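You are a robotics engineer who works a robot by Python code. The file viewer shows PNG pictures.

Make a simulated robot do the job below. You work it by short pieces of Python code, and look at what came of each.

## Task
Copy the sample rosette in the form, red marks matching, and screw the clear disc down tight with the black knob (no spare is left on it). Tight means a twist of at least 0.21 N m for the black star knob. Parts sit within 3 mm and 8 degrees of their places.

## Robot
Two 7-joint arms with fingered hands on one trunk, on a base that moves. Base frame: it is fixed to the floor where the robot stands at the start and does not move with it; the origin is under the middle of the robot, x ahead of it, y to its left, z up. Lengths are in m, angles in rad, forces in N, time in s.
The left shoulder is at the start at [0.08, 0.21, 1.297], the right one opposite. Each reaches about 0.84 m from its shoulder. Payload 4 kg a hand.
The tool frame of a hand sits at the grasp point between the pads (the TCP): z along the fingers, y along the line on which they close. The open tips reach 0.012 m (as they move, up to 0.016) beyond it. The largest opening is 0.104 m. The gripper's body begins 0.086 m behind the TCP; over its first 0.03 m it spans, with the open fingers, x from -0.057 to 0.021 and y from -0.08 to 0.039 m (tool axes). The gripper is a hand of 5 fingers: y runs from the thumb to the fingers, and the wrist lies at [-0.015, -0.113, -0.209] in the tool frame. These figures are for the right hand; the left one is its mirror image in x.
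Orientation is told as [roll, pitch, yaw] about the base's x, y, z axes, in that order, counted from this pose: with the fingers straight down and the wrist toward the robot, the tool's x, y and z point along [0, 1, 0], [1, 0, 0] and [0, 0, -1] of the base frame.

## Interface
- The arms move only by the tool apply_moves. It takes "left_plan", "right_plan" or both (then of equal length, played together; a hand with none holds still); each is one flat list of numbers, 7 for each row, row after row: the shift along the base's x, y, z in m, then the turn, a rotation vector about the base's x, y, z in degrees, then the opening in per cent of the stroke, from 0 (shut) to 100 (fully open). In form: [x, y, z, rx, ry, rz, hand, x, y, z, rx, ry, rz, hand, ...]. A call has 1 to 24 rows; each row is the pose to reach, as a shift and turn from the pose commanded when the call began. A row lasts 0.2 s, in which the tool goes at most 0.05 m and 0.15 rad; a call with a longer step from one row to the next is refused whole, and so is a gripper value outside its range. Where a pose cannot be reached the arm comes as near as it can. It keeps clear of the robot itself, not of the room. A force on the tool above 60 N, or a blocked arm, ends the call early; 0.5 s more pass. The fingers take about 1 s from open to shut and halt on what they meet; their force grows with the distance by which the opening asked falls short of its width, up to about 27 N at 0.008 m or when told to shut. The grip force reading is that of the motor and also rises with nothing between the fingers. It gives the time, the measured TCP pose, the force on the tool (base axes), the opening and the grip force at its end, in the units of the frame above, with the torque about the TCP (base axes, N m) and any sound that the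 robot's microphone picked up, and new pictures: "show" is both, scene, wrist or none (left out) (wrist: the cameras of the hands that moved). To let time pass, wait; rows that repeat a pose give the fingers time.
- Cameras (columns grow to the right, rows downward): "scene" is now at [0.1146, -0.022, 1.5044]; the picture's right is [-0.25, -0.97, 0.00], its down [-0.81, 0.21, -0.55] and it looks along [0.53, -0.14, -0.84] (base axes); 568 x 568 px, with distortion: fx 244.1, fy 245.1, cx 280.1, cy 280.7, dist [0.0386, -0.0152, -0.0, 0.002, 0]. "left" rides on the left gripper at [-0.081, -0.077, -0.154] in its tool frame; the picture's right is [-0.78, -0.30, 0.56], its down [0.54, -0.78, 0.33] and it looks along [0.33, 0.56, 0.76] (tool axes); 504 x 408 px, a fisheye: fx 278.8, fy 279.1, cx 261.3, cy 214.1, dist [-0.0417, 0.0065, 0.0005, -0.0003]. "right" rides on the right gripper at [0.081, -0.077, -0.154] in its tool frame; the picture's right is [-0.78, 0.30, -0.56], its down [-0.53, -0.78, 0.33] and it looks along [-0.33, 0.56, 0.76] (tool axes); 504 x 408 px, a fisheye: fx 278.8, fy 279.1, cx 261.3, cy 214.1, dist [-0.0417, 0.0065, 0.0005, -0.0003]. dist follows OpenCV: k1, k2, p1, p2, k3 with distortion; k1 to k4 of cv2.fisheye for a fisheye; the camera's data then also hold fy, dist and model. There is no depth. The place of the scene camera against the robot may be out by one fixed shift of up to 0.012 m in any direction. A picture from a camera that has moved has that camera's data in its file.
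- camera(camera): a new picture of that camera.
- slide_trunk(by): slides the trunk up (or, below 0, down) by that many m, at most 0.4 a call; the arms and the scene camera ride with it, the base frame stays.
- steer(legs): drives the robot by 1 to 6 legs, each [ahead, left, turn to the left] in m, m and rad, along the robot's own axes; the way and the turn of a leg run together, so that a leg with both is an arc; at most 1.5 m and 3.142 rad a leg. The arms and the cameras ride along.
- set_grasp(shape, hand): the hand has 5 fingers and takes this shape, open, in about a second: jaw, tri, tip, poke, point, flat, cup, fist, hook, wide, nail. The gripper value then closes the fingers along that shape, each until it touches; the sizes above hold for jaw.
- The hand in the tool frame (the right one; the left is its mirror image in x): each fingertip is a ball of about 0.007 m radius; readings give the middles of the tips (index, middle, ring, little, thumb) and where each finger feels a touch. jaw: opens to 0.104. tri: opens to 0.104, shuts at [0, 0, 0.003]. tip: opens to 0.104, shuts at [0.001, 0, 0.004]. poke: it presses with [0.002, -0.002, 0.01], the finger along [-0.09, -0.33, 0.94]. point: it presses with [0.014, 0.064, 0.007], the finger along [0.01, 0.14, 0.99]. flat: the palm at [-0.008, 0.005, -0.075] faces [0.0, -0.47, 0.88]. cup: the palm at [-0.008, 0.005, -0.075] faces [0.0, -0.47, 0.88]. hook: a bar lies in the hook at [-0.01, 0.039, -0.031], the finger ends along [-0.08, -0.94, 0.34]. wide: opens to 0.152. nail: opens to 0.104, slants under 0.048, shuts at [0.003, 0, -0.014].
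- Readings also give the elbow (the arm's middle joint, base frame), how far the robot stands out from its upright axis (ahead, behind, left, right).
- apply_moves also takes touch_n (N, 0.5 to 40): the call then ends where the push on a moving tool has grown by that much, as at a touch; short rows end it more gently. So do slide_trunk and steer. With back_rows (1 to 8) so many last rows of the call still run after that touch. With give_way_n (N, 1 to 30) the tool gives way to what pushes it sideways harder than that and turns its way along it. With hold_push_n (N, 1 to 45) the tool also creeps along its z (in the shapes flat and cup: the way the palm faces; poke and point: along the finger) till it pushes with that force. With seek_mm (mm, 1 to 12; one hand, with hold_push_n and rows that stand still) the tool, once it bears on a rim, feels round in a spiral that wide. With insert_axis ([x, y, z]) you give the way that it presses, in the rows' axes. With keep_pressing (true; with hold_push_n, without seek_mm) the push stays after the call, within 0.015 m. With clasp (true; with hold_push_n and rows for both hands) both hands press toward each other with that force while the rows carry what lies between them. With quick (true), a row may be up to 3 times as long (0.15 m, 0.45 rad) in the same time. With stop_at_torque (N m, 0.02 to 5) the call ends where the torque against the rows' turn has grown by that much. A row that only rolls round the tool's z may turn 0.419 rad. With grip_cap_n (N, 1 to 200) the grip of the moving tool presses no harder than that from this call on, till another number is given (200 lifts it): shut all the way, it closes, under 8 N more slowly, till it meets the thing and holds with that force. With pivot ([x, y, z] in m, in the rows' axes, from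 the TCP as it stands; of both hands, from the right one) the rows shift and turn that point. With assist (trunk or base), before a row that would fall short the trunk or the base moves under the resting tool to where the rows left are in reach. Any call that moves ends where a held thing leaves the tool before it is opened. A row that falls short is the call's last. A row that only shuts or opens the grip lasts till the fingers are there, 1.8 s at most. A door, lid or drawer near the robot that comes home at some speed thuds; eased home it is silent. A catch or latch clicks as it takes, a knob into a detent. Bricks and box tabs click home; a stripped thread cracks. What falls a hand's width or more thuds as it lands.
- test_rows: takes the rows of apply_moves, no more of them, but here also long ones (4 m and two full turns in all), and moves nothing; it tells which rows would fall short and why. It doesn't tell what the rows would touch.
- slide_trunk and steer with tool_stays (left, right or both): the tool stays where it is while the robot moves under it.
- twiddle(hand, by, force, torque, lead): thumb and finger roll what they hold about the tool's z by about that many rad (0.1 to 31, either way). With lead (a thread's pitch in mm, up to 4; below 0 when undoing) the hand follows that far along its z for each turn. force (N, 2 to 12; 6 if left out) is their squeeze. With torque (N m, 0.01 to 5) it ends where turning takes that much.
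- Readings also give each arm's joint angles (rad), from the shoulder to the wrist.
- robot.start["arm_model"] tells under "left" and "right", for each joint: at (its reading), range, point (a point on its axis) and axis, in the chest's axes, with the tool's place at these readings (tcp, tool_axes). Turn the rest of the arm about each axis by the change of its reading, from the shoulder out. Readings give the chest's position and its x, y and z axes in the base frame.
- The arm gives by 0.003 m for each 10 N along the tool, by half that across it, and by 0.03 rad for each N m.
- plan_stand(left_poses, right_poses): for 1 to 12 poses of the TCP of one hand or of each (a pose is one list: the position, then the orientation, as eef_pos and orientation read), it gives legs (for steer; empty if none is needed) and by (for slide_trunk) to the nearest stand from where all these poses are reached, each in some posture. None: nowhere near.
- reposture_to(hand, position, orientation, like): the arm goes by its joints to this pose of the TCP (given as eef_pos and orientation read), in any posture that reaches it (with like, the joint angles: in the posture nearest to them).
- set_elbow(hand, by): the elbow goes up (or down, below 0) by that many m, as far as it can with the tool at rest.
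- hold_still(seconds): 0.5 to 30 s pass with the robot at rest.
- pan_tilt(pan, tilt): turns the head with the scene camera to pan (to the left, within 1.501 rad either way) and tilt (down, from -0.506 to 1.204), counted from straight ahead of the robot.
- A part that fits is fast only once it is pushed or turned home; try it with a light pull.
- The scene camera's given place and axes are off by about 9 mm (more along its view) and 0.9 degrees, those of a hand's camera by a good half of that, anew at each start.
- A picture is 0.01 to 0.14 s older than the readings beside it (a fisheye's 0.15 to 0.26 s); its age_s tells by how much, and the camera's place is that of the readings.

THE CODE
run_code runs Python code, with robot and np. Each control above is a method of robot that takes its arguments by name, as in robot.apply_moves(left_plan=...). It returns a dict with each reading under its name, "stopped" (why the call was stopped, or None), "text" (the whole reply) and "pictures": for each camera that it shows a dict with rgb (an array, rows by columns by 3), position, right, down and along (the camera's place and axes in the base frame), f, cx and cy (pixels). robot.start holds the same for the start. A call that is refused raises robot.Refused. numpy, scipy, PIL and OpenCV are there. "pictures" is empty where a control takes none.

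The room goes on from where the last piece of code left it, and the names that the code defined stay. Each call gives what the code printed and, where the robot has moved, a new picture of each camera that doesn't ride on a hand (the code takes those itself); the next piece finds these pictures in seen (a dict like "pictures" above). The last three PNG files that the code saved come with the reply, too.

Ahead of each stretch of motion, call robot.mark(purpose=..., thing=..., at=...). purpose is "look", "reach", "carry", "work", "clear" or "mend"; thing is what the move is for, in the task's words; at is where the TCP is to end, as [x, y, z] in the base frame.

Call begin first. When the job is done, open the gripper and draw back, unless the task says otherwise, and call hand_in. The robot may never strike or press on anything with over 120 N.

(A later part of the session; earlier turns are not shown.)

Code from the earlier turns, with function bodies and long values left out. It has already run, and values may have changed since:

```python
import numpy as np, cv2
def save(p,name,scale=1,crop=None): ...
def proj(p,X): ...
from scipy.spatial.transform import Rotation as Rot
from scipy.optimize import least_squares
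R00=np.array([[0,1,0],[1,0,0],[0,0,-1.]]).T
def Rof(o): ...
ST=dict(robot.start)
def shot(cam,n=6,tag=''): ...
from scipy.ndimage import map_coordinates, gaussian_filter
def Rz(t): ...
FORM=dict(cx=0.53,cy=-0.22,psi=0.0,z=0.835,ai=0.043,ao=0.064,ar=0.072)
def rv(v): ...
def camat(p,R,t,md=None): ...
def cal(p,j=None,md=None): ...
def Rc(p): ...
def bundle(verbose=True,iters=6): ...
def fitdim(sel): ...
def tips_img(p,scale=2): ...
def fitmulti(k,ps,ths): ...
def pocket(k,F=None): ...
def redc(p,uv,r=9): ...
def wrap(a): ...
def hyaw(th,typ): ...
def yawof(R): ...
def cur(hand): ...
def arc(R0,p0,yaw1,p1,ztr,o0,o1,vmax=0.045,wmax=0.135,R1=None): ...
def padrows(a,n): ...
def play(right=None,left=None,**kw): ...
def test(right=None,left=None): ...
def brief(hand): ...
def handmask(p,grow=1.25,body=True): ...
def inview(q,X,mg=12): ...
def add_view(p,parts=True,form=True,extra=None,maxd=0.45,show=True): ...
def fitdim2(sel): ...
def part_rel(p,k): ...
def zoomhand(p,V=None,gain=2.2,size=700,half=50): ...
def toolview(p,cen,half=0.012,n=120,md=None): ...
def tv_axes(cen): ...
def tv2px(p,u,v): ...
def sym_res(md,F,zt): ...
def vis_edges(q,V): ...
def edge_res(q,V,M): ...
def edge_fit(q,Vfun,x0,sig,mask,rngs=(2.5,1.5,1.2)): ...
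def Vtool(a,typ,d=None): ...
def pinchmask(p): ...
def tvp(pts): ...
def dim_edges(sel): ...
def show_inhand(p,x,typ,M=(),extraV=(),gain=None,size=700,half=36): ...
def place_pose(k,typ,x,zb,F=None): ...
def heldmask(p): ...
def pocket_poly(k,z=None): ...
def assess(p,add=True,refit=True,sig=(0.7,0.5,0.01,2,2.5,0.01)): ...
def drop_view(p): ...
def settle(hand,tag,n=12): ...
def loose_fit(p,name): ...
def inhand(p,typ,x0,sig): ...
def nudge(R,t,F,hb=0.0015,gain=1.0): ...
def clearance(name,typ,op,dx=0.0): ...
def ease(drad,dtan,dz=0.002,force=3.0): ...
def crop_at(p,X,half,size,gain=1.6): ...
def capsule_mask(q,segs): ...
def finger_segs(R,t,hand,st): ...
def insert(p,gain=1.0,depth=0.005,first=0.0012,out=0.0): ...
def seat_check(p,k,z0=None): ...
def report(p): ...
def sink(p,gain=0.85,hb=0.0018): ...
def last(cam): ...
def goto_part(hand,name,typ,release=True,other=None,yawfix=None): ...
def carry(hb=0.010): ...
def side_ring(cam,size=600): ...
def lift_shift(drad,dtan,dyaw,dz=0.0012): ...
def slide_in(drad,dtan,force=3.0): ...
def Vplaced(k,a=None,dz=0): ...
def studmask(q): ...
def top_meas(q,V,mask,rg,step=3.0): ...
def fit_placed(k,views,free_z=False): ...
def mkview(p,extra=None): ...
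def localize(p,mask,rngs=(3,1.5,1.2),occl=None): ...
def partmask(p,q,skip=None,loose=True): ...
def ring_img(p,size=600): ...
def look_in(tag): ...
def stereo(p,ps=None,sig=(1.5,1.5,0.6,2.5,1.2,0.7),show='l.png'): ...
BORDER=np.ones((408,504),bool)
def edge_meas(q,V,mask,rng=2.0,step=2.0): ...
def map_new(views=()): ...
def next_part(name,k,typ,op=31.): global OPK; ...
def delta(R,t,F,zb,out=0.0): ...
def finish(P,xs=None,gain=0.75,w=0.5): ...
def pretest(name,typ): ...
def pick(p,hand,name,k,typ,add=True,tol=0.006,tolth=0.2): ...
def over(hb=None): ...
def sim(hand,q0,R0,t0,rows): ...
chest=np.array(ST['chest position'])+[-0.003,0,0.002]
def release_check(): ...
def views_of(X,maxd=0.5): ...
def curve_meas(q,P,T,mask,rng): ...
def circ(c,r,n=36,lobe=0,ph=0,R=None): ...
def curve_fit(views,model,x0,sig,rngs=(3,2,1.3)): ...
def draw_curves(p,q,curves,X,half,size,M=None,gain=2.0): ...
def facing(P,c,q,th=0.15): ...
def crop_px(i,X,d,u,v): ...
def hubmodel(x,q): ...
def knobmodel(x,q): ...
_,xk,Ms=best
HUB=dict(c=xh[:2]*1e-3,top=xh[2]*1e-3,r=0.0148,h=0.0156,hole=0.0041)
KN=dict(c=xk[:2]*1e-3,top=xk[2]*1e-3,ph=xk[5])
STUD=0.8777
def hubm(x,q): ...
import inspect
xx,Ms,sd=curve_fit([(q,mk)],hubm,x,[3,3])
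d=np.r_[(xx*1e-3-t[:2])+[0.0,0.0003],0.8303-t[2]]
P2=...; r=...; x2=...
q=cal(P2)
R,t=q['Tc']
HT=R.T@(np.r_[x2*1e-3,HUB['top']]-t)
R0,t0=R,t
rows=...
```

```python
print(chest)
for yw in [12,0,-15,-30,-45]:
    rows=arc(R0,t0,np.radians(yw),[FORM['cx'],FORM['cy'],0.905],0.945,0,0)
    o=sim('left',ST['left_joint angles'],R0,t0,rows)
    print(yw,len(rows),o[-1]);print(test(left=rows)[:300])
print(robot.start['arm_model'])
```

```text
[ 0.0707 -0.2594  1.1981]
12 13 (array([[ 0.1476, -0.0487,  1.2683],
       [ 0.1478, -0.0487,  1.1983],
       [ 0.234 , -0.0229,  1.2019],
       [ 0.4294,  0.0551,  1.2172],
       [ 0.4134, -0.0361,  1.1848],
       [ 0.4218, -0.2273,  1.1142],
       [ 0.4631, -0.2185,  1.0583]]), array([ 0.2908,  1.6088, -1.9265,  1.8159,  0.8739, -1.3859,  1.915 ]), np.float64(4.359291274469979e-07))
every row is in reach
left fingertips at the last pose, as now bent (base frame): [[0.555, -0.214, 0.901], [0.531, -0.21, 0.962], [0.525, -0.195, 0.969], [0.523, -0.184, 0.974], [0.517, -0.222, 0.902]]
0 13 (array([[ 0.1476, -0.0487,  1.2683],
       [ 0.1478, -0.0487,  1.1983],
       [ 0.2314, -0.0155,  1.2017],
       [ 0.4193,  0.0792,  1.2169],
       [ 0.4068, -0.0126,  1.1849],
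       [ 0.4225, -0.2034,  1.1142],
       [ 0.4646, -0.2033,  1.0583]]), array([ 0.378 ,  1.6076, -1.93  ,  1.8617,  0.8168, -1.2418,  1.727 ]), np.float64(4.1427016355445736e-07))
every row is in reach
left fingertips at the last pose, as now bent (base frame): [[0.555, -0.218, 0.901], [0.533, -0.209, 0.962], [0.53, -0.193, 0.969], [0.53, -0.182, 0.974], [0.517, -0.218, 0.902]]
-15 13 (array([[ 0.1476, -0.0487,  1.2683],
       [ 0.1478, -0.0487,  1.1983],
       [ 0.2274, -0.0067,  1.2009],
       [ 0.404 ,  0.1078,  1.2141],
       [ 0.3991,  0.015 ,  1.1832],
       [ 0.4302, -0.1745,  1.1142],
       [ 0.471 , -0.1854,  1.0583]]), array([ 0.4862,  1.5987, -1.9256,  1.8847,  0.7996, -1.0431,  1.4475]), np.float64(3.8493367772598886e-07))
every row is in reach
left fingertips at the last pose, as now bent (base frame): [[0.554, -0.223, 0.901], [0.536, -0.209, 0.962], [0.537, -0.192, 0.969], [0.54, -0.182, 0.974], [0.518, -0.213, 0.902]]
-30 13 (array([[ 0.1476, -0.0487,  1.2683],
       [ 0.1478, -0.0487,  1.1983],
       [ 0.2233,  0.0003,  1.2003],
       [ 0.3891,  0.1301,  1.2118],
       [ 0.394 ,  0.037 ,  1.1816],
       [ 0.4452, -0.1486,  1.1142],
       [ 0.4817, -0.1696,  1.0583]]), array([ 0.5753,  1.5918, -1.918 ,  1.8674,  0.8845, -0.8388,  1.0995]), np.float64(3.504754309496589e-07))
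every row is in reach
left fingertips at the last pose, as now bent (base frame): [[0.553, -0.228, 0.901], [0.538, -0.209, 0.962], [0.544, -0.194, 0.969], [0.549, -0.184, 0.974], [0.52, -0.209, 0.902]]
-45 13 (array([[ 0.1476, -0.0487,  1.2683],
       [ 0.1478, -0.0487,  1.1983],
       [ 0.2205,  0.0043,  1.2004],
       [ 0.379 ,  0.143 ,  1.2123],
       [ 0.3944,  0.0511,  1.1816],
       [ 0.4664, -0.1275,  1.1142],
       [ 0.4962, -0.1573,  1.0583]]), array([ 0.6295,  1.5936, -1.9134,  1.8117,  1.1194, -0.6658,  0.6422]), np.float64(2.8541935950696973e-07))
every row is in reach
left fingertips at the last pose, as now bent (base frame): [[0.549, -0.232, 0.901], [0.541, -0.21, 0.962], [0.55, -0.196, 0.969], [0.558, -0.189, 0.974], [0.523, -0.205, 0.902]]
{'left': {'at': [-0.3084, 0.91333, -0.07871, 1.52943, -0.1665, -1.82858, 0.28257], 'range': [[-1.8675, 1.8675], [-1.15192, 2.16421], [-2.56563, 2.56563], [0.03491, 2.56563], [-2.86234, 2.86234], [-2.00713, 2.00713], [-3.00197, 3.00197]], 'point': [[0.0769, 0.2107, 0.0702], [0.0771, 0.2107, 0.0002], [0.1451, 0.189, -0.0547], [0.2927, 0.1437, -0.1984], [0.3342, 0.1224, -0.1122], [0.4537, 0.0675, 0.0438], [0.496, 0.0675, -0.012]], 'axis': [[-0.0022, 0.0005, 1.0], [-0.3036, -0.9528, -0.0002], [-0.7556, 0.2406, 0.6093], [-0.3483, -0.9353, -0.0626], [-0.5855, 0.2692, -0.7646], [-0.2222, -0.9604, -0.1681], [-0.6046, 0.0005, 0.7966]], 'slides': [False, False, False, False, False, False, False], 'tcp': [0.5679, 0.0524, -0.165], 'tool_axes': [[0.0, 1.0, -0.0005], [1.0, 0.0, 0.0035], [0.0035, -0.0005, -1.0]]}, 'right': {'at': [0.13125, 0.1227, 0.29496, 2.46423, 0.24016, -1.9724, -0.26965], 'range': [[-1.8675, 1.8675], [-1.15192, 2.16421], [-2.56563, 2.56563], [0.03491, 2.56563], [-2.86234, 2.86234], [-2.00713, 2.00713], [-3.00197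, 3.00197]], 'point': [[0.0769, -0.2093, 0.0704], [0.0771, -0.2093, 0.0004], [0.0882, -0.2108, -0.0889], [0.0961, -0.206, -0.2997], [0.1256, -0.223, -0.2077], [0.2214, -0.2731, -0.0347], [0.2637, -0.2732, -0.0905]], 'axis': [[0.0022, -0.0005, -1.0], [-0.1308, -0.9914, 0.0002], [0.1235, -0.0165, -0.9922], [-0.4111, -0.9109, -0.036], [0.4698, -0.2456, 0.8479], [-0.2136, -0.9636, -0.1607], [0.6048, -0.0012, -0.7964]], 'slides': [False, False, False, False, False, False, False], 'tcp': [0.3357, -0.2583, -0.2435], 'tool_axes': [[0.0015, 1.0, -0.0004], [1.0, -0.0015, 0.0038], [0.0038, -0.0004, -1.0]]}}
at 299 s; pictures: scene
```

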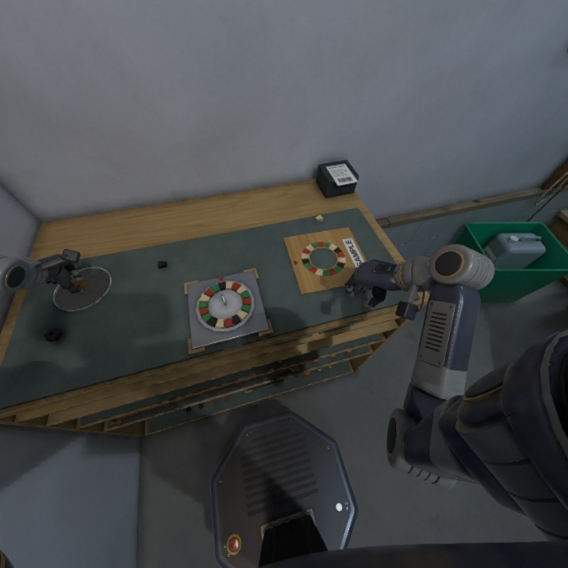

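```python
yw=np.radians(-20);R1=Rz(yw)@R00
tgt=np.r_[FORM['cx'],FORM['cy'],0.922];tgt[:2]-=(R1@HT)[:2]
rows=arc(R0,t0,yw,tgt,0.945,0,0,vmax=0.036)
rows=np.vstack([[0,0,0.004,0,0,0,0],rows]);rows[1:,2]=np.maximum(rows[1:,2],0.012)
print(rows.round(3))
robot.mark(purpose='carry',thing='clear disc',at=[float(tgt[0]),float(tgt[1]),0.856])
r=play(left=rows);print(r['stopped']);brief('left')
P3=settle('left','disc over stud');print(ST['text'])
save(P3,'a.png',2)
```

```text
[[  0.      0.      0.004   0.      0.      0.      0.   ]
 [ -0.     -0.      0.015  -0.      0.     -0.007   0.   ]
 [ -0.001  -0.003   0.044  -0.      0.001  -0.216   0.   ]
 [ -0.007  -0.017   0.073  -0.001   0.005  -1.475   0.   ]
 [ -0.018  -0.044   0.09   -0.003   0.012  -3.771   0.   ]
 [ -0.031  -0.074   0.098  -0.006   0.02   -6.337   0.   ]
 [ -0.044  -0.105   0.104  -0.009   0.028  -8.963   0.   ]
 [ -0.057  -0.136   0.107  -0.012   0.036 -11.609   0.   ]
 [ -0.07   -0.168   0.109  -0.016   0.044 -14.262   0.   ]
 [ -0.083  -0.199   0.111  -0.02    0.052 -16.919   0.   ]
 [ -0.095  -0.23    0.111  -0.025   0.06  -19.577   0.   ]
 [ -0.108  -0.261   0.111  -0.03    0.068 -22.236   0.   ]
 [ -0.121  -0.293   0.111  -0.035   0.075 -24.895   0.   ]
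 [ -0.134  -0.324   0.11   -0.041   0.082 -27.552   0.   ]
 [ -0.147  -0.355   0.106  -0.047   0.089 -30.197   0.   ]
 [ -0.154  -0.372   0.099  -0.051   0.093 -31.668   0.   ]
 [ -0.155  -0.374   0.091  -0.051   0.094 -31.823   0.   ]]
None
t 303.1 left pos [0.5357, -0.2186, 0.9229] ori [ -0.6   0.  -20.1] F [-0.7, 0.1, -2.1] w 0.022 fg 15.1 chest z 1.1955
t: 303.6
left_eef_pos: [0.5358, -0.2184, 0.9227]
left_orientation: [-0.003, 0.002, -0.348]
left_contact_force: [0.5, 0.7, -1.9]
left_mean force: [0.16, 0.23, -1.61]
left_ft_torque: [0.03, -0.01, 0.02]
left_grip_width: 0.022
left_finger_force: 14.9
left_shape: tip
left_fingertips: [[0.0005, 0.0184, 0.0035], [0.0092, -0.0024, -0.0573], [0.0241, -0.0056, -0.0651], [0.0366, -0.0068, -0.07], [-0.0001, -0.0171, 0.0029]]
left_touch: [[0.0001, 0.0149, 0.0044], -, -, -, [0.0015, -0.0132, 0.0026]]
left_joint angles: [0.538, 1.649, -1.881, 1.923, 0.874, -0.995, 1.328]
left_elbow: [0.3986, 0.1178, 1.2251]
right_eef_pos: [0.45, -0.5503, 0.8645]
right_orientation: [-0.007, -0.001, 0.611]
right_contact_force: [0.0, 0.1, 0.5]
right_mean force: [-0.27, -0.03, -0.24]
right_ft_torque: [-0.03, -0.01, 0.01]
right_grip_width: 0.0296
right_finger_force: 0.0
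right_shape: tip
right_fingertips: [[0.0005, 0.0221, 0.0036], [-0.0086, -0.0041, -0.0481], [-0.025, -0.0068, -0.0555], [-0.0373, -0.0085, -0.0625], [0.0007, -0.0218, 0.0027]]
right_joint angles: [1.309, 0.18, -0.738, 2.002, 0.721, -1.765, -0.892]
right_elbow: [0.1483, -0.5109, 0.9013]
trunk travel left (down, up): [-0.572, 0.268]
robot x, y, heading: [0.0714, -0.257, -0.0]
stands out: [0.513, 0.27, 0.449, 0.421]
chest position: [0.073, -0.2601, 1.1955]
chest axes: [[1.0, 0.0004, -0.0023], [-0.0004, 1.0, 0.0003], [0.0023, -0.0003, 1.0]]
head pan, tilt: [-0.257, 0.99]
at 304 s; pictures: scene, a.png
```

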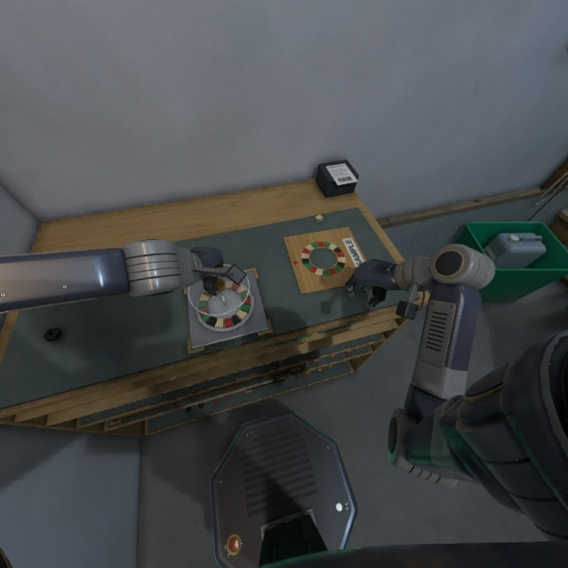

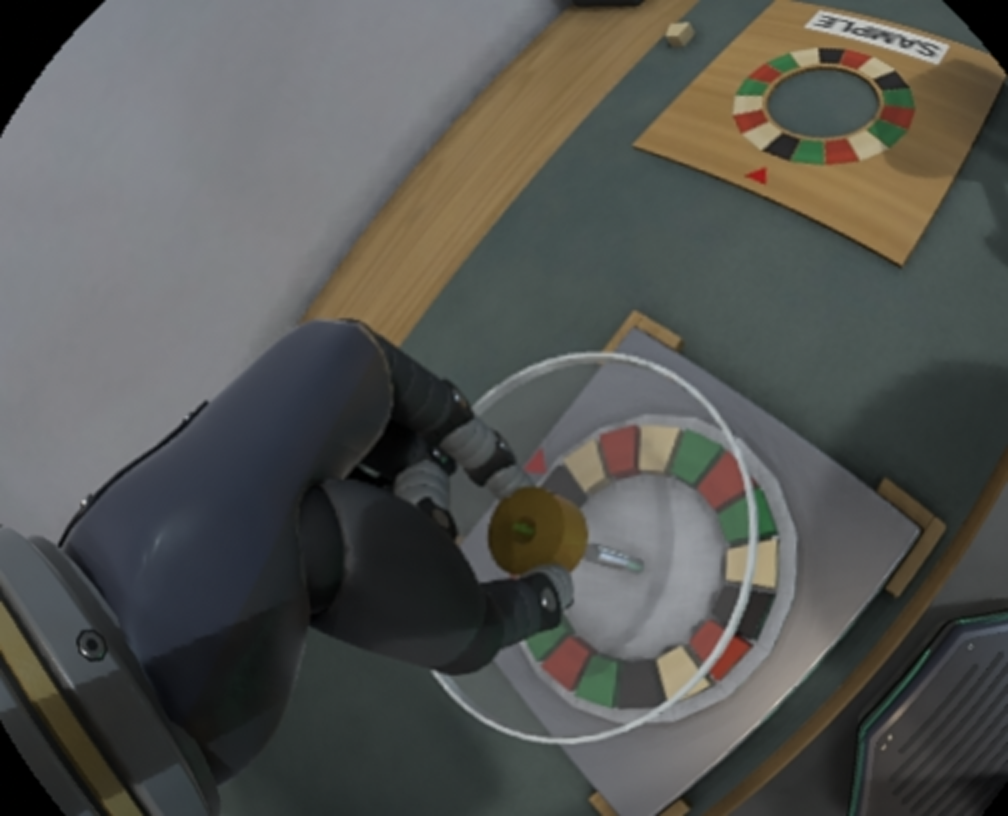

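```python
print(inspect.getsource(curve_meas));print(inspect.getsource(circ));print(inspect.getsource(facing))
save(P2,'b.png',2)
save(crop_at(P3,np.r_[FORM['cx'],FORM['cy'],0.89],70,900,1.8),'a.png')
```

```text
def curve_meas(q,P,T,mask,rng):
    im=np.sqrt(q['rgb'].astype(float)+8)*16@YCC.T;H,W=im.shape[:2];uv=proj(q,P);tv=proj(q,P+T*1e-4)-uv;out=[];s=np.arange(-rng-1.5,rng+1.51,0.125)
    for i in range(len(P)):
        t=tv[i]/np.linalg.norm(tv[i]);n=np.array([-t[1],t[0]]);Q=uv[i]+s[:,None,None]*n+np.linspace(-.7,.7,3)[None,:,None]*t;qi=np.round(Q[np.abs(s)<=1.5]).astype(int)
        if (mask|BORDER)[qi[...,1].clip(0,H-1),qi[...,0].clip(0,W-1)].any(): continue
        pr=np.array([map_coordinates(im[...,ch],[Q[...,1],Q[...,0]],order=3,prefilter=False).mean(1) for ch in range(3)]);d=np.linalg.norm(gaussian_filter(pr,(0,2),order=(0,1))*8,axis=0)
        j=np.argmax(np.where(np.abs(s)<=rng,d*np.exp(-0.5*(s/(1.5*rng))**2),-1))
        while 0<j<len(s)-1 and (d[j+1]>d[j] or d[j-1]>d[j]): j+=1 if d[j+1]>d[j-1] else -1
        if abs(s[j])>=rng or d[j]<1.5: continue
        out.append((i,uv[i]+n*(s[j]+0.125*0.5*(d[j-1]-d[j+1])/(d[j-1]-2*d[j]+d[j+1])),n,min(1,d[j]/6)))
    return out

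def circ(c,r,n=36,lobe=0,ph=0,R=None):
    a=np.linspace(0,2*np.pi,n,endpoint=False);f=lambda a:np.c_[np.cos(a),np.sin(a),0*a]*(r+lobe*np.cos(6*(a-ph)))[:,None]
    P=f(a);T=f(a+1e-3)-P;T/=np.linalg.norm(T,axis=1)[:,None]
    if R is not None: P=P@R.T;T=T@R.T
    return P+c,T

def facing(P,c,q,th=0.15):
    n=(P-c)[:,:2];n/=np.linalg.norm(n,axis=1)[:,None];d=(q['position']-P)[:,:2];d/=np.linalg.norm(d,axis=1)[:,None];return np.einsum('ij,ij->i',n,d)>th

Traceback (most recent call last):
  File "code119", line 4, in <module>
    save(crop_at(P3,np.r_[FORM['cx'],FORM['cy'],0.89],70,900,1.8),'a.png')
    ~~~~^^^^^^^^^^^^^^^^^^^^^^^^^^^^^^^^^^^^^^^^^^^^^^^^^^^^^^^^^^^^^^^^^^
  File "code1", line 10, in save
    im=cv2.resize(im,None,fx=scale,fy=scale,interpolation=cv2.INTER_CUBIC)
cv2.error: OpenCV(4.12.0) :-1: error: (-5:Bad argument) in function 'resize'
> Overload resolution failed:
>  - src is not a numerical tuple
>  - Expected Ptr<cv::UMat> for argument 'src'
at 304 s; pictures: b.png
```

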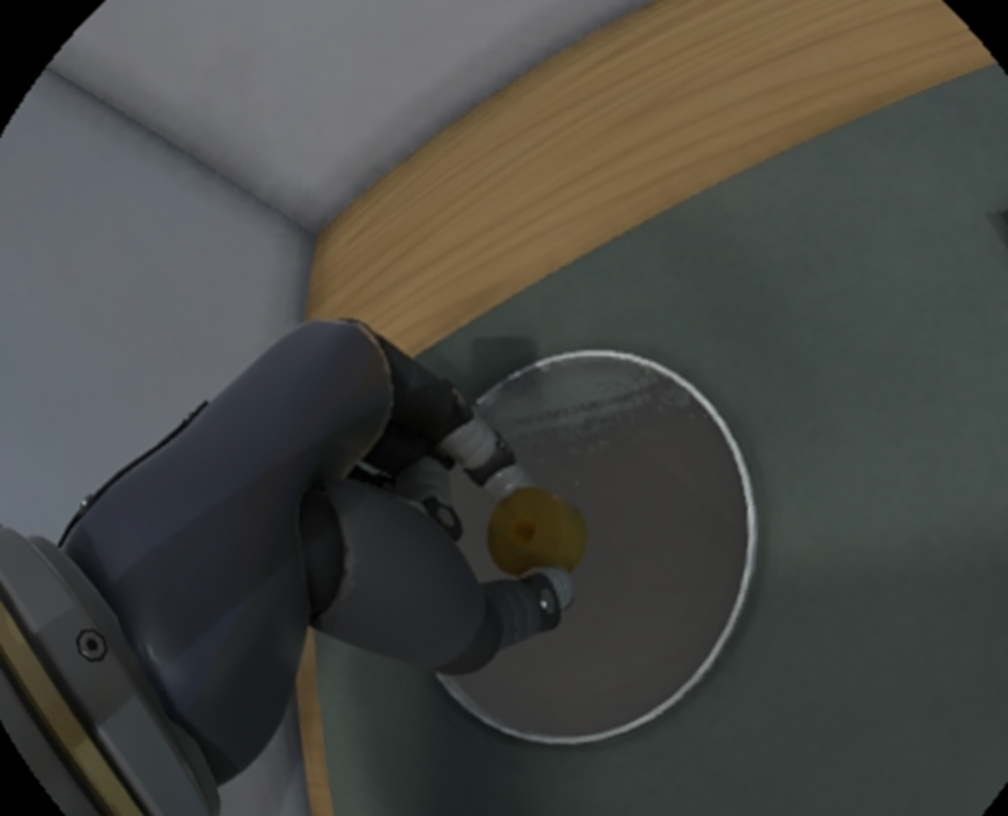

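```python
def ridge_meas(q,Pp,T,mask,rng=4):
    im=gaussian_filter(q['rgb'].astype(float).mean(2),0.5);uv=proj(q,Pp);tv=proj(q,Pp+T*1e-4)-uv;out=[];s=np.arange(-rng-3,rng+3.01,0.125);H,W=im.shape
    for i in range(len(Pp)):
        t=tv[i]/np.linalg.norm(tv[i]);n=np.array([-t[1],t[0]]);Q=uv[i]+s[:,None,None]*n+np.linspace(-1.5,1.5,4)[None,:,None]*t;qi=np.round(Q).astype(int)
        if (mask|BORDER)[qi[...,1].clip(0,H-1),qi[...,0].clip(0,W-1)].any(): continue
        pr=map_coordinates(im,[Q[...,1],Q[...,0]],order=3,prefilter=False).mean(1);d=-gaussian_filter(pr,8,order=2)*64
        j=np.argmax(np.where(np.abs(s)<=rng,d,-1e9))
        if abs(s[j])>=rng or d[j]<4: continue
        out.append((i,uv[i]+n*s[j],n,1))
    return out
def rim_fit(p,q,c0,r0,free):
    a=np.r_[c0*1e3,r0,0,0];mk=handmask(p)
    def mod(a): return circ(a[:3]*1e-3,a[3]*1e-3,90,R=rv(np.radians([a[4],a[5],0])))
    for rg in (5,2.5,2):
        M=ridge_meas(q,*mod(a),mk,rg)
        def f(b):
            aa=a.copy();aa[free]=b;Pp=mod(aa)[0]
            return np.einsum('ij,ij->i',proj(q,Pp[[m[0] for m in M]])-np.array([m[1] for m in M]),np.array([m[2] for m in M]))
        r=least_squares(f,a[free],loss='cauchy',f_scale=0.25);a[free]=r.x
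    return a,len(M),np.median(np.abs(r.fun))
q2=cal(P2);a2,n,e=rim_fit(P2,q2,np.r_[x2*1e-3,0.815],72,[0,1,3]);print(a2,n,e)
a2b,n,e=rim_fit(P2,q2,a2[:3]*1e-3,a2[3],[0,1,2,4,5]);print(a2b,n,e)
R2,t2=q2['Tc'];DT=R2.T@(a2[:3]*1e-3-t2);print('rim centre in tool',DT*1e3)
def discmask(p,q,c,r=0.072):
    m=np.zeros(p['rgb'].shape[:2],np.uint8);cv2.polylines(m,[np.round(proj(q,circ(c,r,90)[0])).astype(np.int32)],True,1,8)
    h=np.vstack([proj(q,circ(c+[0,0,dz],0.0155)[0]) for dz in (0,0.019)]);cv2.fillConvexPoly(m,cv2.convexHull(np.round(h).astype(np.int32)),1);return m>0
P3.pop('j',None);q3=cal(P3);R3,t3=q3['Tc'];dm=discmask(P3,q3,t3+R3@DT)
print(localize(P3,handmask(P3)|dm,occl=dm),P3['j']*1e3)
q3=cal(P3);R3,t3=q3['Tc'];print('tcp',t3*1e3,'tilt',np.degrees(Rot.from_matrix(R3@(Rz(yawof(R3))@R00).T).as_rotvec()))
a3,n,e=rim_fit(P3,q3,t3+R3@DT,a2[3],[0,1,2,4,5]);print(a3,n,e,'pred',(t3+R3@DT)*1e3,'form',FORM['cx'],FORM['cy'])
hm=lambda x,q:hubmodel(np.r_[x[:2],a3[2]+(HUB['top']*1e3-a2b[2]),14.8,4.1,a3[2]+(HUB['top']-HUB['h'])*1e3-a2b[2]],q)
x3,Ms,sd=curve_fit([(q3,handmask(P3))],hm,a3[:2],[3,3]);print('hub',x3,sd)
c=np.array([FORM['cx'],FORM['cy']]);cv=hm(x3,q3)+[(*circ(np.r_[c,z],0.0039,16),None) for z in (STUD,0.86,0.845,0.83)]
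save(draw_curves(P3,q3,cv,np.r_[c,0.885],55,990,Ms[0],1.6),'a.png')
```

```text
[692.1556 157.3621 815.      71.2809   0.       0.    ] 59 0.11491984425278606
[692.1202 157.3865 814.9422  71.2809  -0.1248  -0.135 ] 59 0.08462309175034072
rim centre in tool [ 0.6827  1.5457 15.6034]
(22, 183, 0.14) [ 0.0447 -0.1866 -0.0713 -0.289  -0.553   0.7691]
tcp [ 535.0871 -218.1937  922.8763] tilt [-0.0438  0.0719  0.    ]
[ 536.6757 -218.2014  907.0445   71.2809    0.9227    0.071 ] 59 0.10176893246789463 pred [ 536.7533 -218.0899  907.2707] form 0.5360131970559681 -0.2183382222933842
hub [ 535.446  -219.1256] [0.0907 0.0679]
at 304 s; pictures: a.png
```

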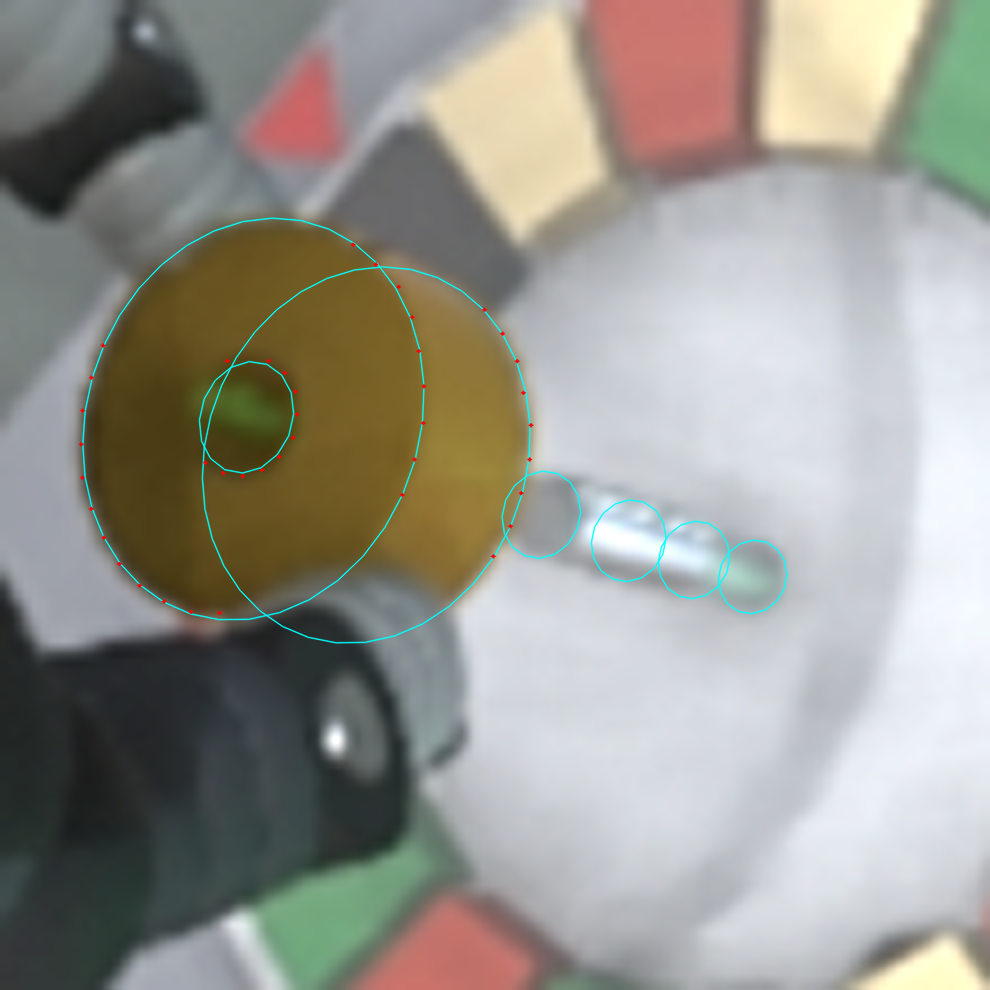

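```python
dxy=np.array([0.0005,0.0004])
zs=[5,13,20,24,26,27.5,29,31,34,39,45,51,57,61,63.5,65.2,66.4,67.4,68.2]
rows=[np.r_[dxy*min(1,z/13),-z*1e-3,0,0,0,0] for z in zs]
z_start=ST['left_eef_pos'][2]
r=play(left=rows,touch_n=4);print(r['stopped']);brief('left');print('went down',z_start-ST['left_eef_pos'][2])
P4=shot('left',10,'disc down');print(ST['text'][:600])
save(P4,'a.png',2)
```

```text
STOPPED: stopped in row 19 (left hand): the force on the tool changed by as much as was asked; the commanded pose now lies on the row's line, as far along as the tool got
stopped in row 19 (left hand): the force on the tool changed by as much as was asked; the commanded pose now lies on the row's line, as far along as the tool got
t 308.4 left pos [0.5367, -0.2174, 0.8568] ori [ -0.2   0.1 -19.9] F [-0.2, 0.5, -0.6] w 0.022 fg 14.4 chest z 1.194
went down 0.06589999999999996
t: 308.4
left_eef_pos: [0.5367, -0.2174, 0.8568]
left_orientation: [-0.003, 0.002, -0.348]
left_contact_force: [-0.2, 0.5, -0.6]
left_ft_torque: [-0.04, -0.02, 0.01]
left_grip_width: 0.022
left_finger_force: 14.4
left_shape: tip
left_fingertips: [[0.0005, 0.0184, 0.0035], [0.0092, -0.0024, -0.0573], [0.0252, -0.0037, -0.0647], [0.0366, -0.0068, -0.07], [-0.0001, -0.0171, 0.0029]]
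left_touch: [[0.0, 0.0151, 0.0041], -, -, -, [0.0017, -0.0132, 0.0031]]
left_joint angles: [0.517, 1.487, -2.009, 1.847, 0.658, -0.942, 1.398]
left_elbow: [0.4004, 0.1143, 1.178]
right_eef_pos: [0.45, -0.5502, 0.8645]
at 308 s; pictures: scene, a.png
```

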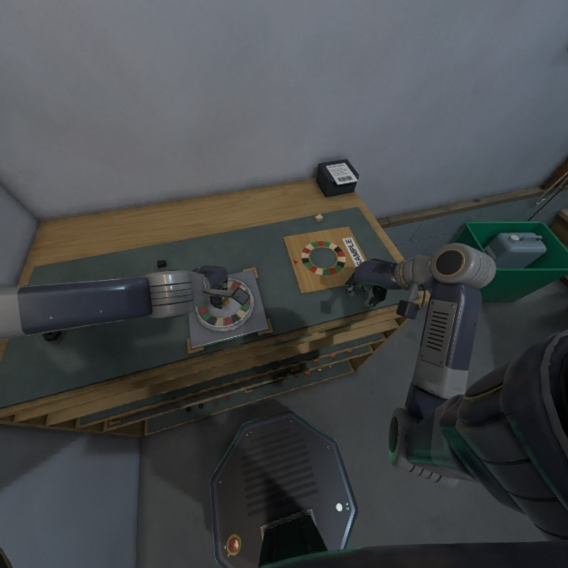

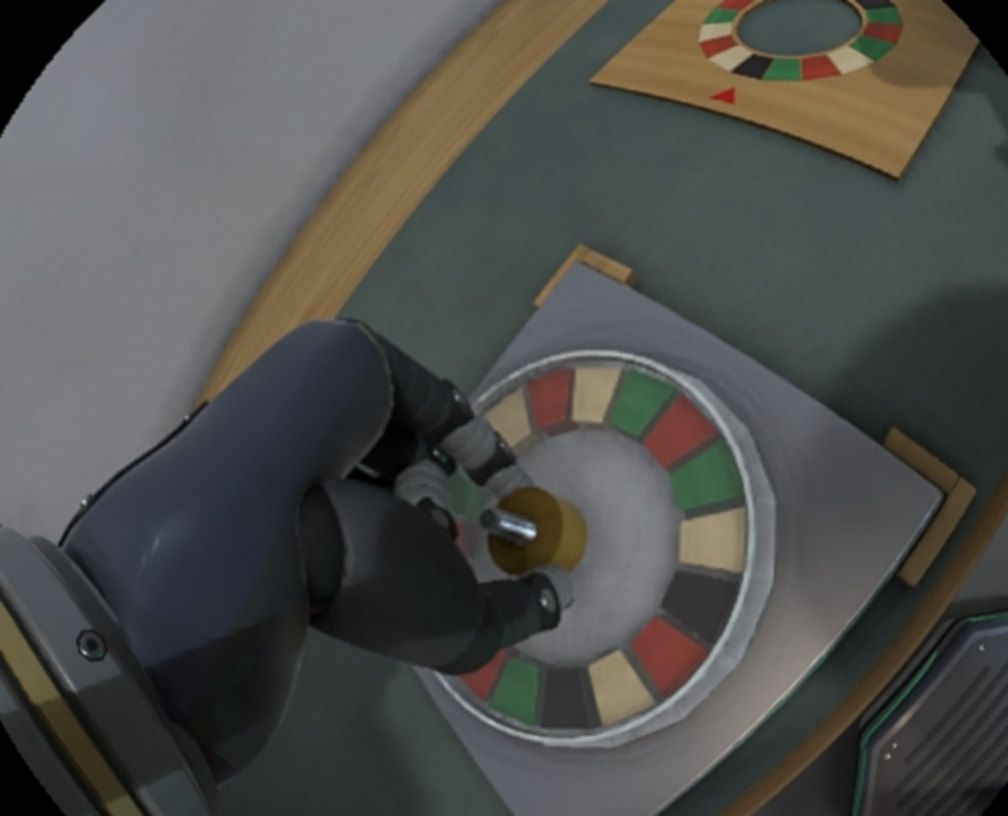

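```python
q4=cal(P4);R4,t4=q4['Tc'];dm=discmask(P4,q4,t4+R4@DT)
print(localize(P4,handmask(P4)|dm,occl=dm),P4['j']*1e3)
q4=cal(P4);R4,t4=q4['Tc'];print('tcp',t4*1e3)
a4,n,e=rim_fit(P4,q4,t4+R4@DT,a2[3],[0,1,2,4,5]);print(a4,n,e,'-> bottom z',a4[2]-2.15)
R0,t0=cur('left')
rows=arc(R0,t0,np.radians(1),[KN['c'][0],KN['c'][1],0.855],0.95,40,44)
print(rows.round(3));o=sim('left',ST['left_joint angles'],R0,t0,rows);print([k[0][3].round(3) for k in o][-3:],o[-1][1]);print(test(left=rows)[:300])
```

```text
(10, 252, 0.32) [ 0.091   0.0318  0.1554 -0.1266 -0.2677  0.355 ]
tcp [ 535.8376 -217.3444  856.2673]
[ 537.4809 -217.3783  840.8865   71.2809   -0.2574    0.0999] 59 0.10179336566959411 -> bottom z 838.7365368718438
[[ 0.     0.     0.019  0.    -0.     0.017 40.004]
 [ 0.001  0.011  0.052  0.005 -0.003  0.58  40.144]
 [ 0.002  0.048  0.073  0.02  -0.013  2.434 40.605]
 [ 0.004  0.089  0.081  0.037 -0.026  4.542 41.128]
 [ 0.006  0.131  0.085  0.053 -0.039  6.683 41.66 ]
 [ 0.008  0.173  0.087  0.07  -0.053  8.833 42.194]
 [ 0.01   0.215  0.087  0.085 -0.067 10.985 42.728]
 [ 0.012  0.257  0.086  0.101 -0.082 13.136 43.262]
 [ 0.014  0.299  0.083  0.115 -0.098 15.283 43.795]
 [ 0.016  0.341  0.077  0.129 -0.114 17.413 44.   ]
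 [ 0.018  0.381  0.065  0.142 -0.13  19.462 44.   ]
 [ 0.02   0.407  0.034  0.151 -0.141 20.807 44.   ]
 [ 0.02   0.41   0.009  0.152 -0.142 20.936 44.   ]
 [ 0.02   0.41  -0.002  0.152 -0.142 20.939 44.   ]]
[array([0.184, 0.246, 1.247]), array([0.19 , 0.247, 1.232]), array([0.193, 0.247, 1.226])] [ 1.3642  1.6265 -2.1411  1.4998  1.5075 -0.372   0.2461]
every row is in reach
left fingertips at the last pose, as now bent (base frame): [[0.575, 0.193, 0.85], [0.554, 0.202, 0.912], [0.551, 0.218, 0.919], [0.549, 0.23, 0.924], [0.538, 0.192, 0.851]]
at 308 s; pictures: scene
```

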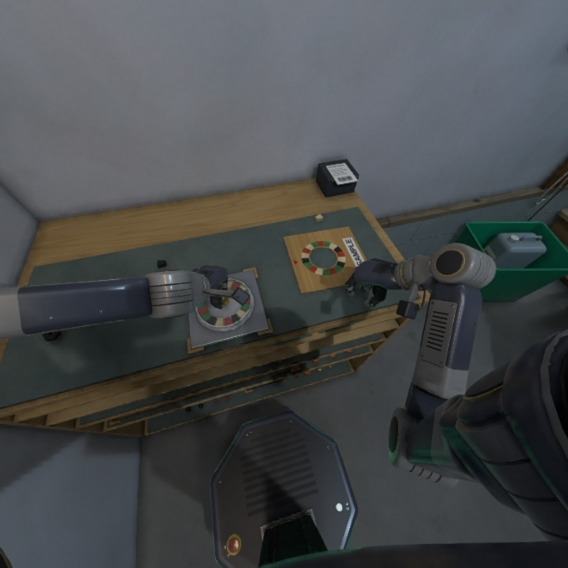

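```python
print(max(k[0][:,1].max() for k in o));print(o[-1][0].round(3))
assert max(k[0][:,1].max() for k in o)<0.265
robot.mark(purpose='clear',thing='clear disc',at=[0.537,-0.217,0.91])
r=play(left=[[0,0,0,0,0,0,38]]);print(r['stopped']);brief('left')
robot.mark(purpose='reach',thing='black star knob',at=[0.5564,0.1925,0.830])
r=play(left=rows);print(r['stopped']);brief('left')
P5=settle('left','hover knob');print(ST['text'][:900])
save(P5,'a.png',2)
```

```text
0.24735366570225753
[[ 0.148 -0.049  1.268]
 [ 0.148 -0.049  1.198]
 [ 0.166  0.039  1.203]
 [ 0.193  0.247  1.226]
 [ 0.271  0.221  1.173]
 [ 0.443  0.206  1.064]
 [ 0.485  0.206  1.008]]
None
t 309.9 left pos [0.5355, -0.2169, 0.857] ori [ -0.2   0.1 -19.9] F [0.3, 0.6, 0.8] w 0.0397 fg 0.1 chest z 1.194
None
t 313.7 left pos [0.556, 0.193, 0.8556] ori [-0.2  0.   0.7] F [-0.2, -0.4, -0.3] w 0.0449 fg 0.0 chest z 1.1957
t: 314.2
left_eef_pos: [0.556, 0.193, 0.8556]
left_orientation: [-0.003, 0.0, 0.013]
left_contact_force: [-0.1, 0.1, -0.2]
left_mean force: [-0.11, 0.43, -0.19]
left_ft_torque: [0.01, 0.03, 0.04]
left_grip_width: 0.0449
left_finger_force: 0.0
left_shape: tip
left_fingertips: [[0.0001, 0.0299, 0.0039], [0.0088, -0.0039, -0.0466], [0.0249, -0.0072, -0.0565], [0.035, -0.0087, -0.0614], [0.0, -0.0315, 0.003]]
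left_joint angles: [1.428, 1.56, -2.035, 1.52, 1.443, -0.466, 0.209]
left_elbow: [0.1759, 0.2477, 1.2018]
right_eef_pos: [0.4499, -0.5497, 0.865]
right_orientation: [-0.007, -0.001, 0.611]
right_contact_force: [0.4, -0.7, -0.7]
right_mean force: [-0.17, -0.26, 0.21]
right_ft_torque: [0.02, 0.01, 0.0]
right_grip_width: 0.0296
right_finger_force: 0.0
right_shape: tip
right_fingertips: [[0.0005, 0.0221, 0.0036], [-0.0086, -0.0041, -0.0481], [-0.025, -0.0068, -0.0555], [-0.0373, -0.0085, -0
at 314 s; pictures: scene, a.png
```

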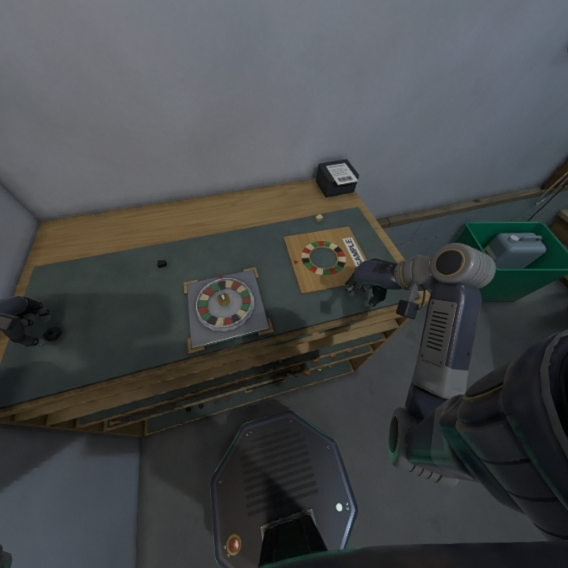

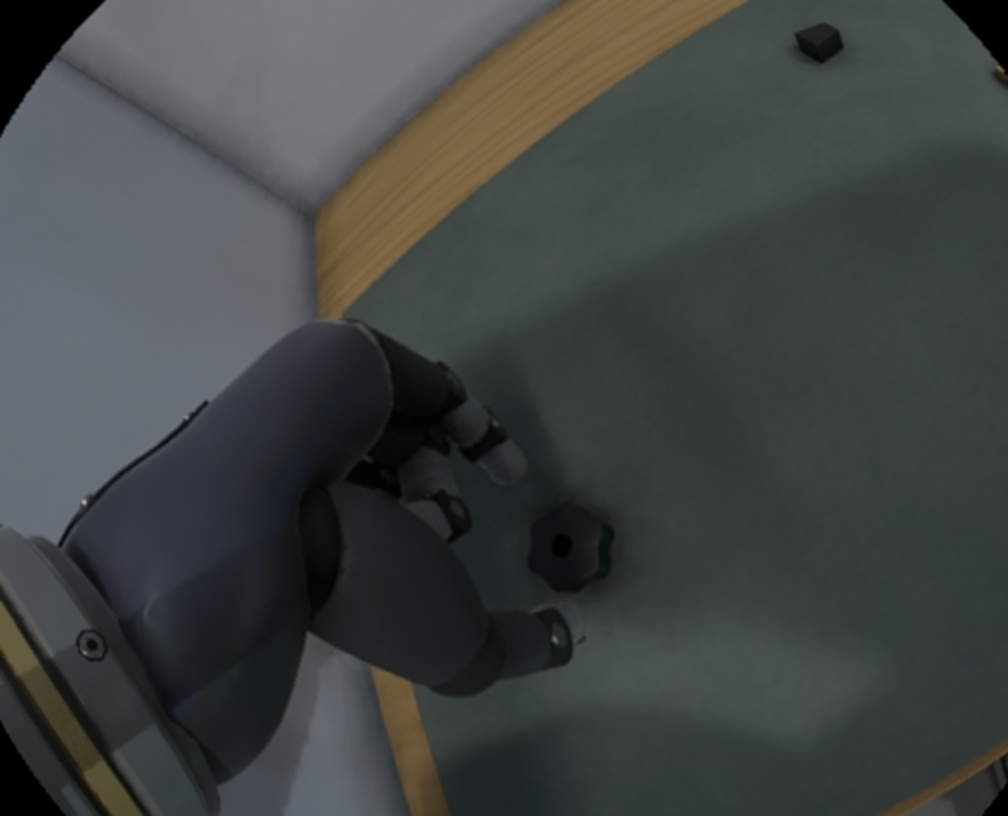

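```python
P5=shot('left',24,'hover knob')
q5=cal(P5);R5,t5=q5['Tc'];print(xk,t5*1e3,np.degrees(yawof(R5)))
xk5,Ms,sd=curve_fit([(q5,handmask(P5))],knobmodel,xk,[3,3,0.3,0.5,0.3,8,0.3,0.5]);print(xk5,sd)
a=draw_curves(P5,q5,knobmodel(xk5,q5),xk5[:3]*1e-3,40,700,Ms[0],4.0);b=draw_curves(P5,q5,[],xk5[:3]*1e-3,40,700,None,4.0)
save(np.hstack([a,b]),'a.png')
```

```text
[556.4348 192.5144 830.8525  15.5072   1.3139  31.1787   4.2251 820.8074] [556.1228 192.622  855.509 ] 0.7522082633795272
[556.6166 193.3323 830.811   15.4896   1.279   31.4545   4.0715 820.9167] [0.161  0.1758 0.3658 0.0608 0.0569 0.4392 0.1236 0.4134]
at 314 s; pictures: a.png
```

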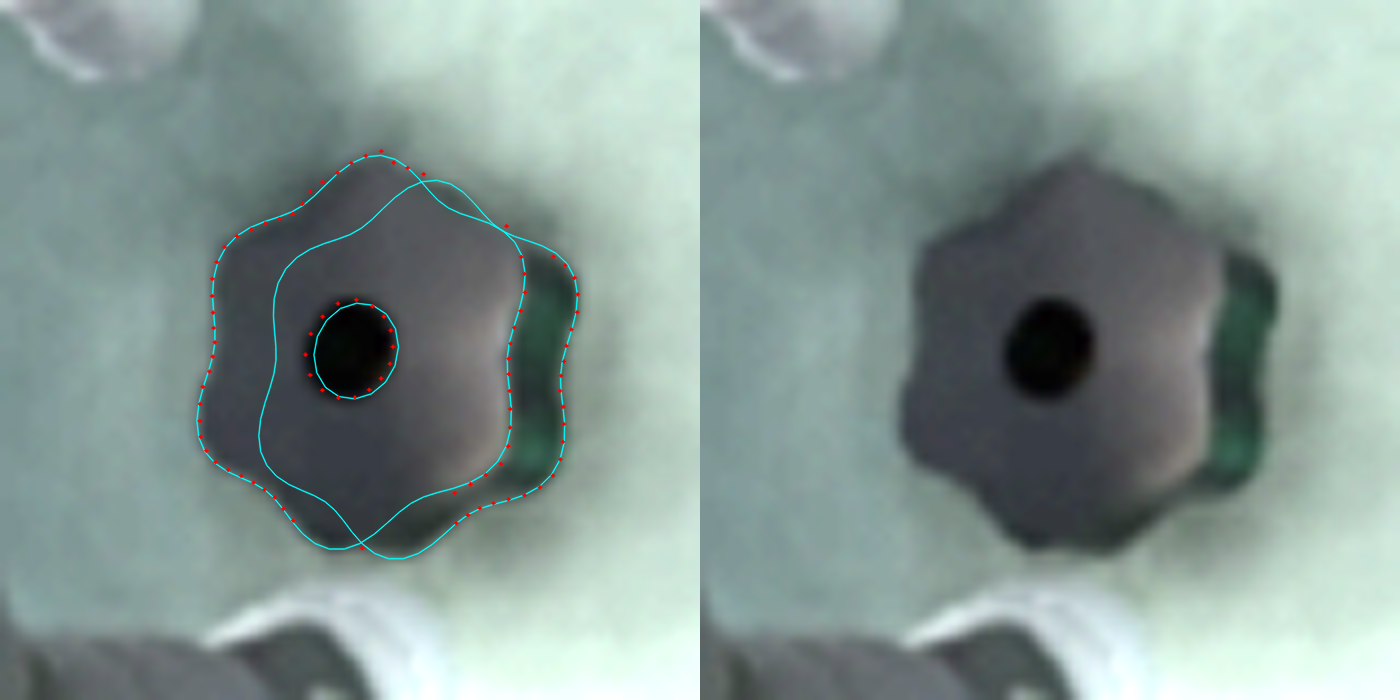

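```python
d=np.r_[(xk5[:2]*1e-3-t5[:2])*0.55,0.8296-t5[2]]
rows=[np.r_[d[:2]*a,d[2]*b,0,0,0,o] for a,b,o in [(0.7,0.3,43),(1,0.65,42),(1,0.9,40),(1,1,39)]]
r=play(left=rows,touch_n=5);print(r['stopped']);brief('left')
if not r['stopped']:
    r=play(left=[[0,0,0,0,0,0,0]],grip_cap_n=12);print(r['text'][:700])
    P6=shot('left',20,'knob gripped')
    q6=cal(P6);R6,t6=q6['Tc'];xk6,Ms,sd=curve_fit([(q6,handmask(P6))],knobmodel,xk5,[3,3,0.1,0.1,0.1,8,0.1,0.1]);print(xk6,t6*1e3)
    a=draw_curves(P6,q6,knobmodel(xk6,q6),xk6[:3]*1e-3,45,700,Ms[0],4.0);b=draw_curves(P6,q6,[],xk6[:3]*1e-3,45,700,None,4.0)
    save(np.hstack([a,b]),'a.png')
```

```text
None
t 315.7 left pos [0.5563, 0.1923, 0.83] ori [-0.2  0.   0.7] F [0.7, -0.6, 0.1] w 0.04 fg 0.1 chest z 1.1944
t: 317.2
left_eef_pos: [0.5561, 0.1924, 0.83]
left_orientation: [-0.003, 0.0, 0.013]
left_contact_force: [0.7, -0.3, 0.4]
left_mean force: [-0.19, -0.04, 0.37]
left_ft_torque: [0.0, 0.06, 0.03]
left_grip_width: 0.0274
left_finger_force: 12.6
left_shape: tip
left_fingertips: [[0.0001, 0.0201, 0.0032], [0.0082, -0.0038, -0.0526], [0.0248, -0.0067, -0.0613], [0.0355, -0.008, -0.0668], [0.0003, -0.0216, 0.0028]]
left_touch: [[0.0001, 0.016, 0.0033], -, -, -, [-0.0016, -0.0151, 0.003]]
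left_joint angles: [1.412, 1.51, -2.075, 1.48, 1.4, -0.422, 0.22]
left_elbow: [0.179, 0.2482, 1.1844]
right_eef_pos: [0.4499, -0.5497, 0.865]
right_orientation: [-0.007, -0.001, 0.611]
right_contact_force: [0.2, -0
[556.4503 192.8389 830.9615  15.5786   1.2909  32.8807   4.0106 820.7829] [555.6318 192.1635 829.8842]
at 317 s; pictures: scene, a.png
```

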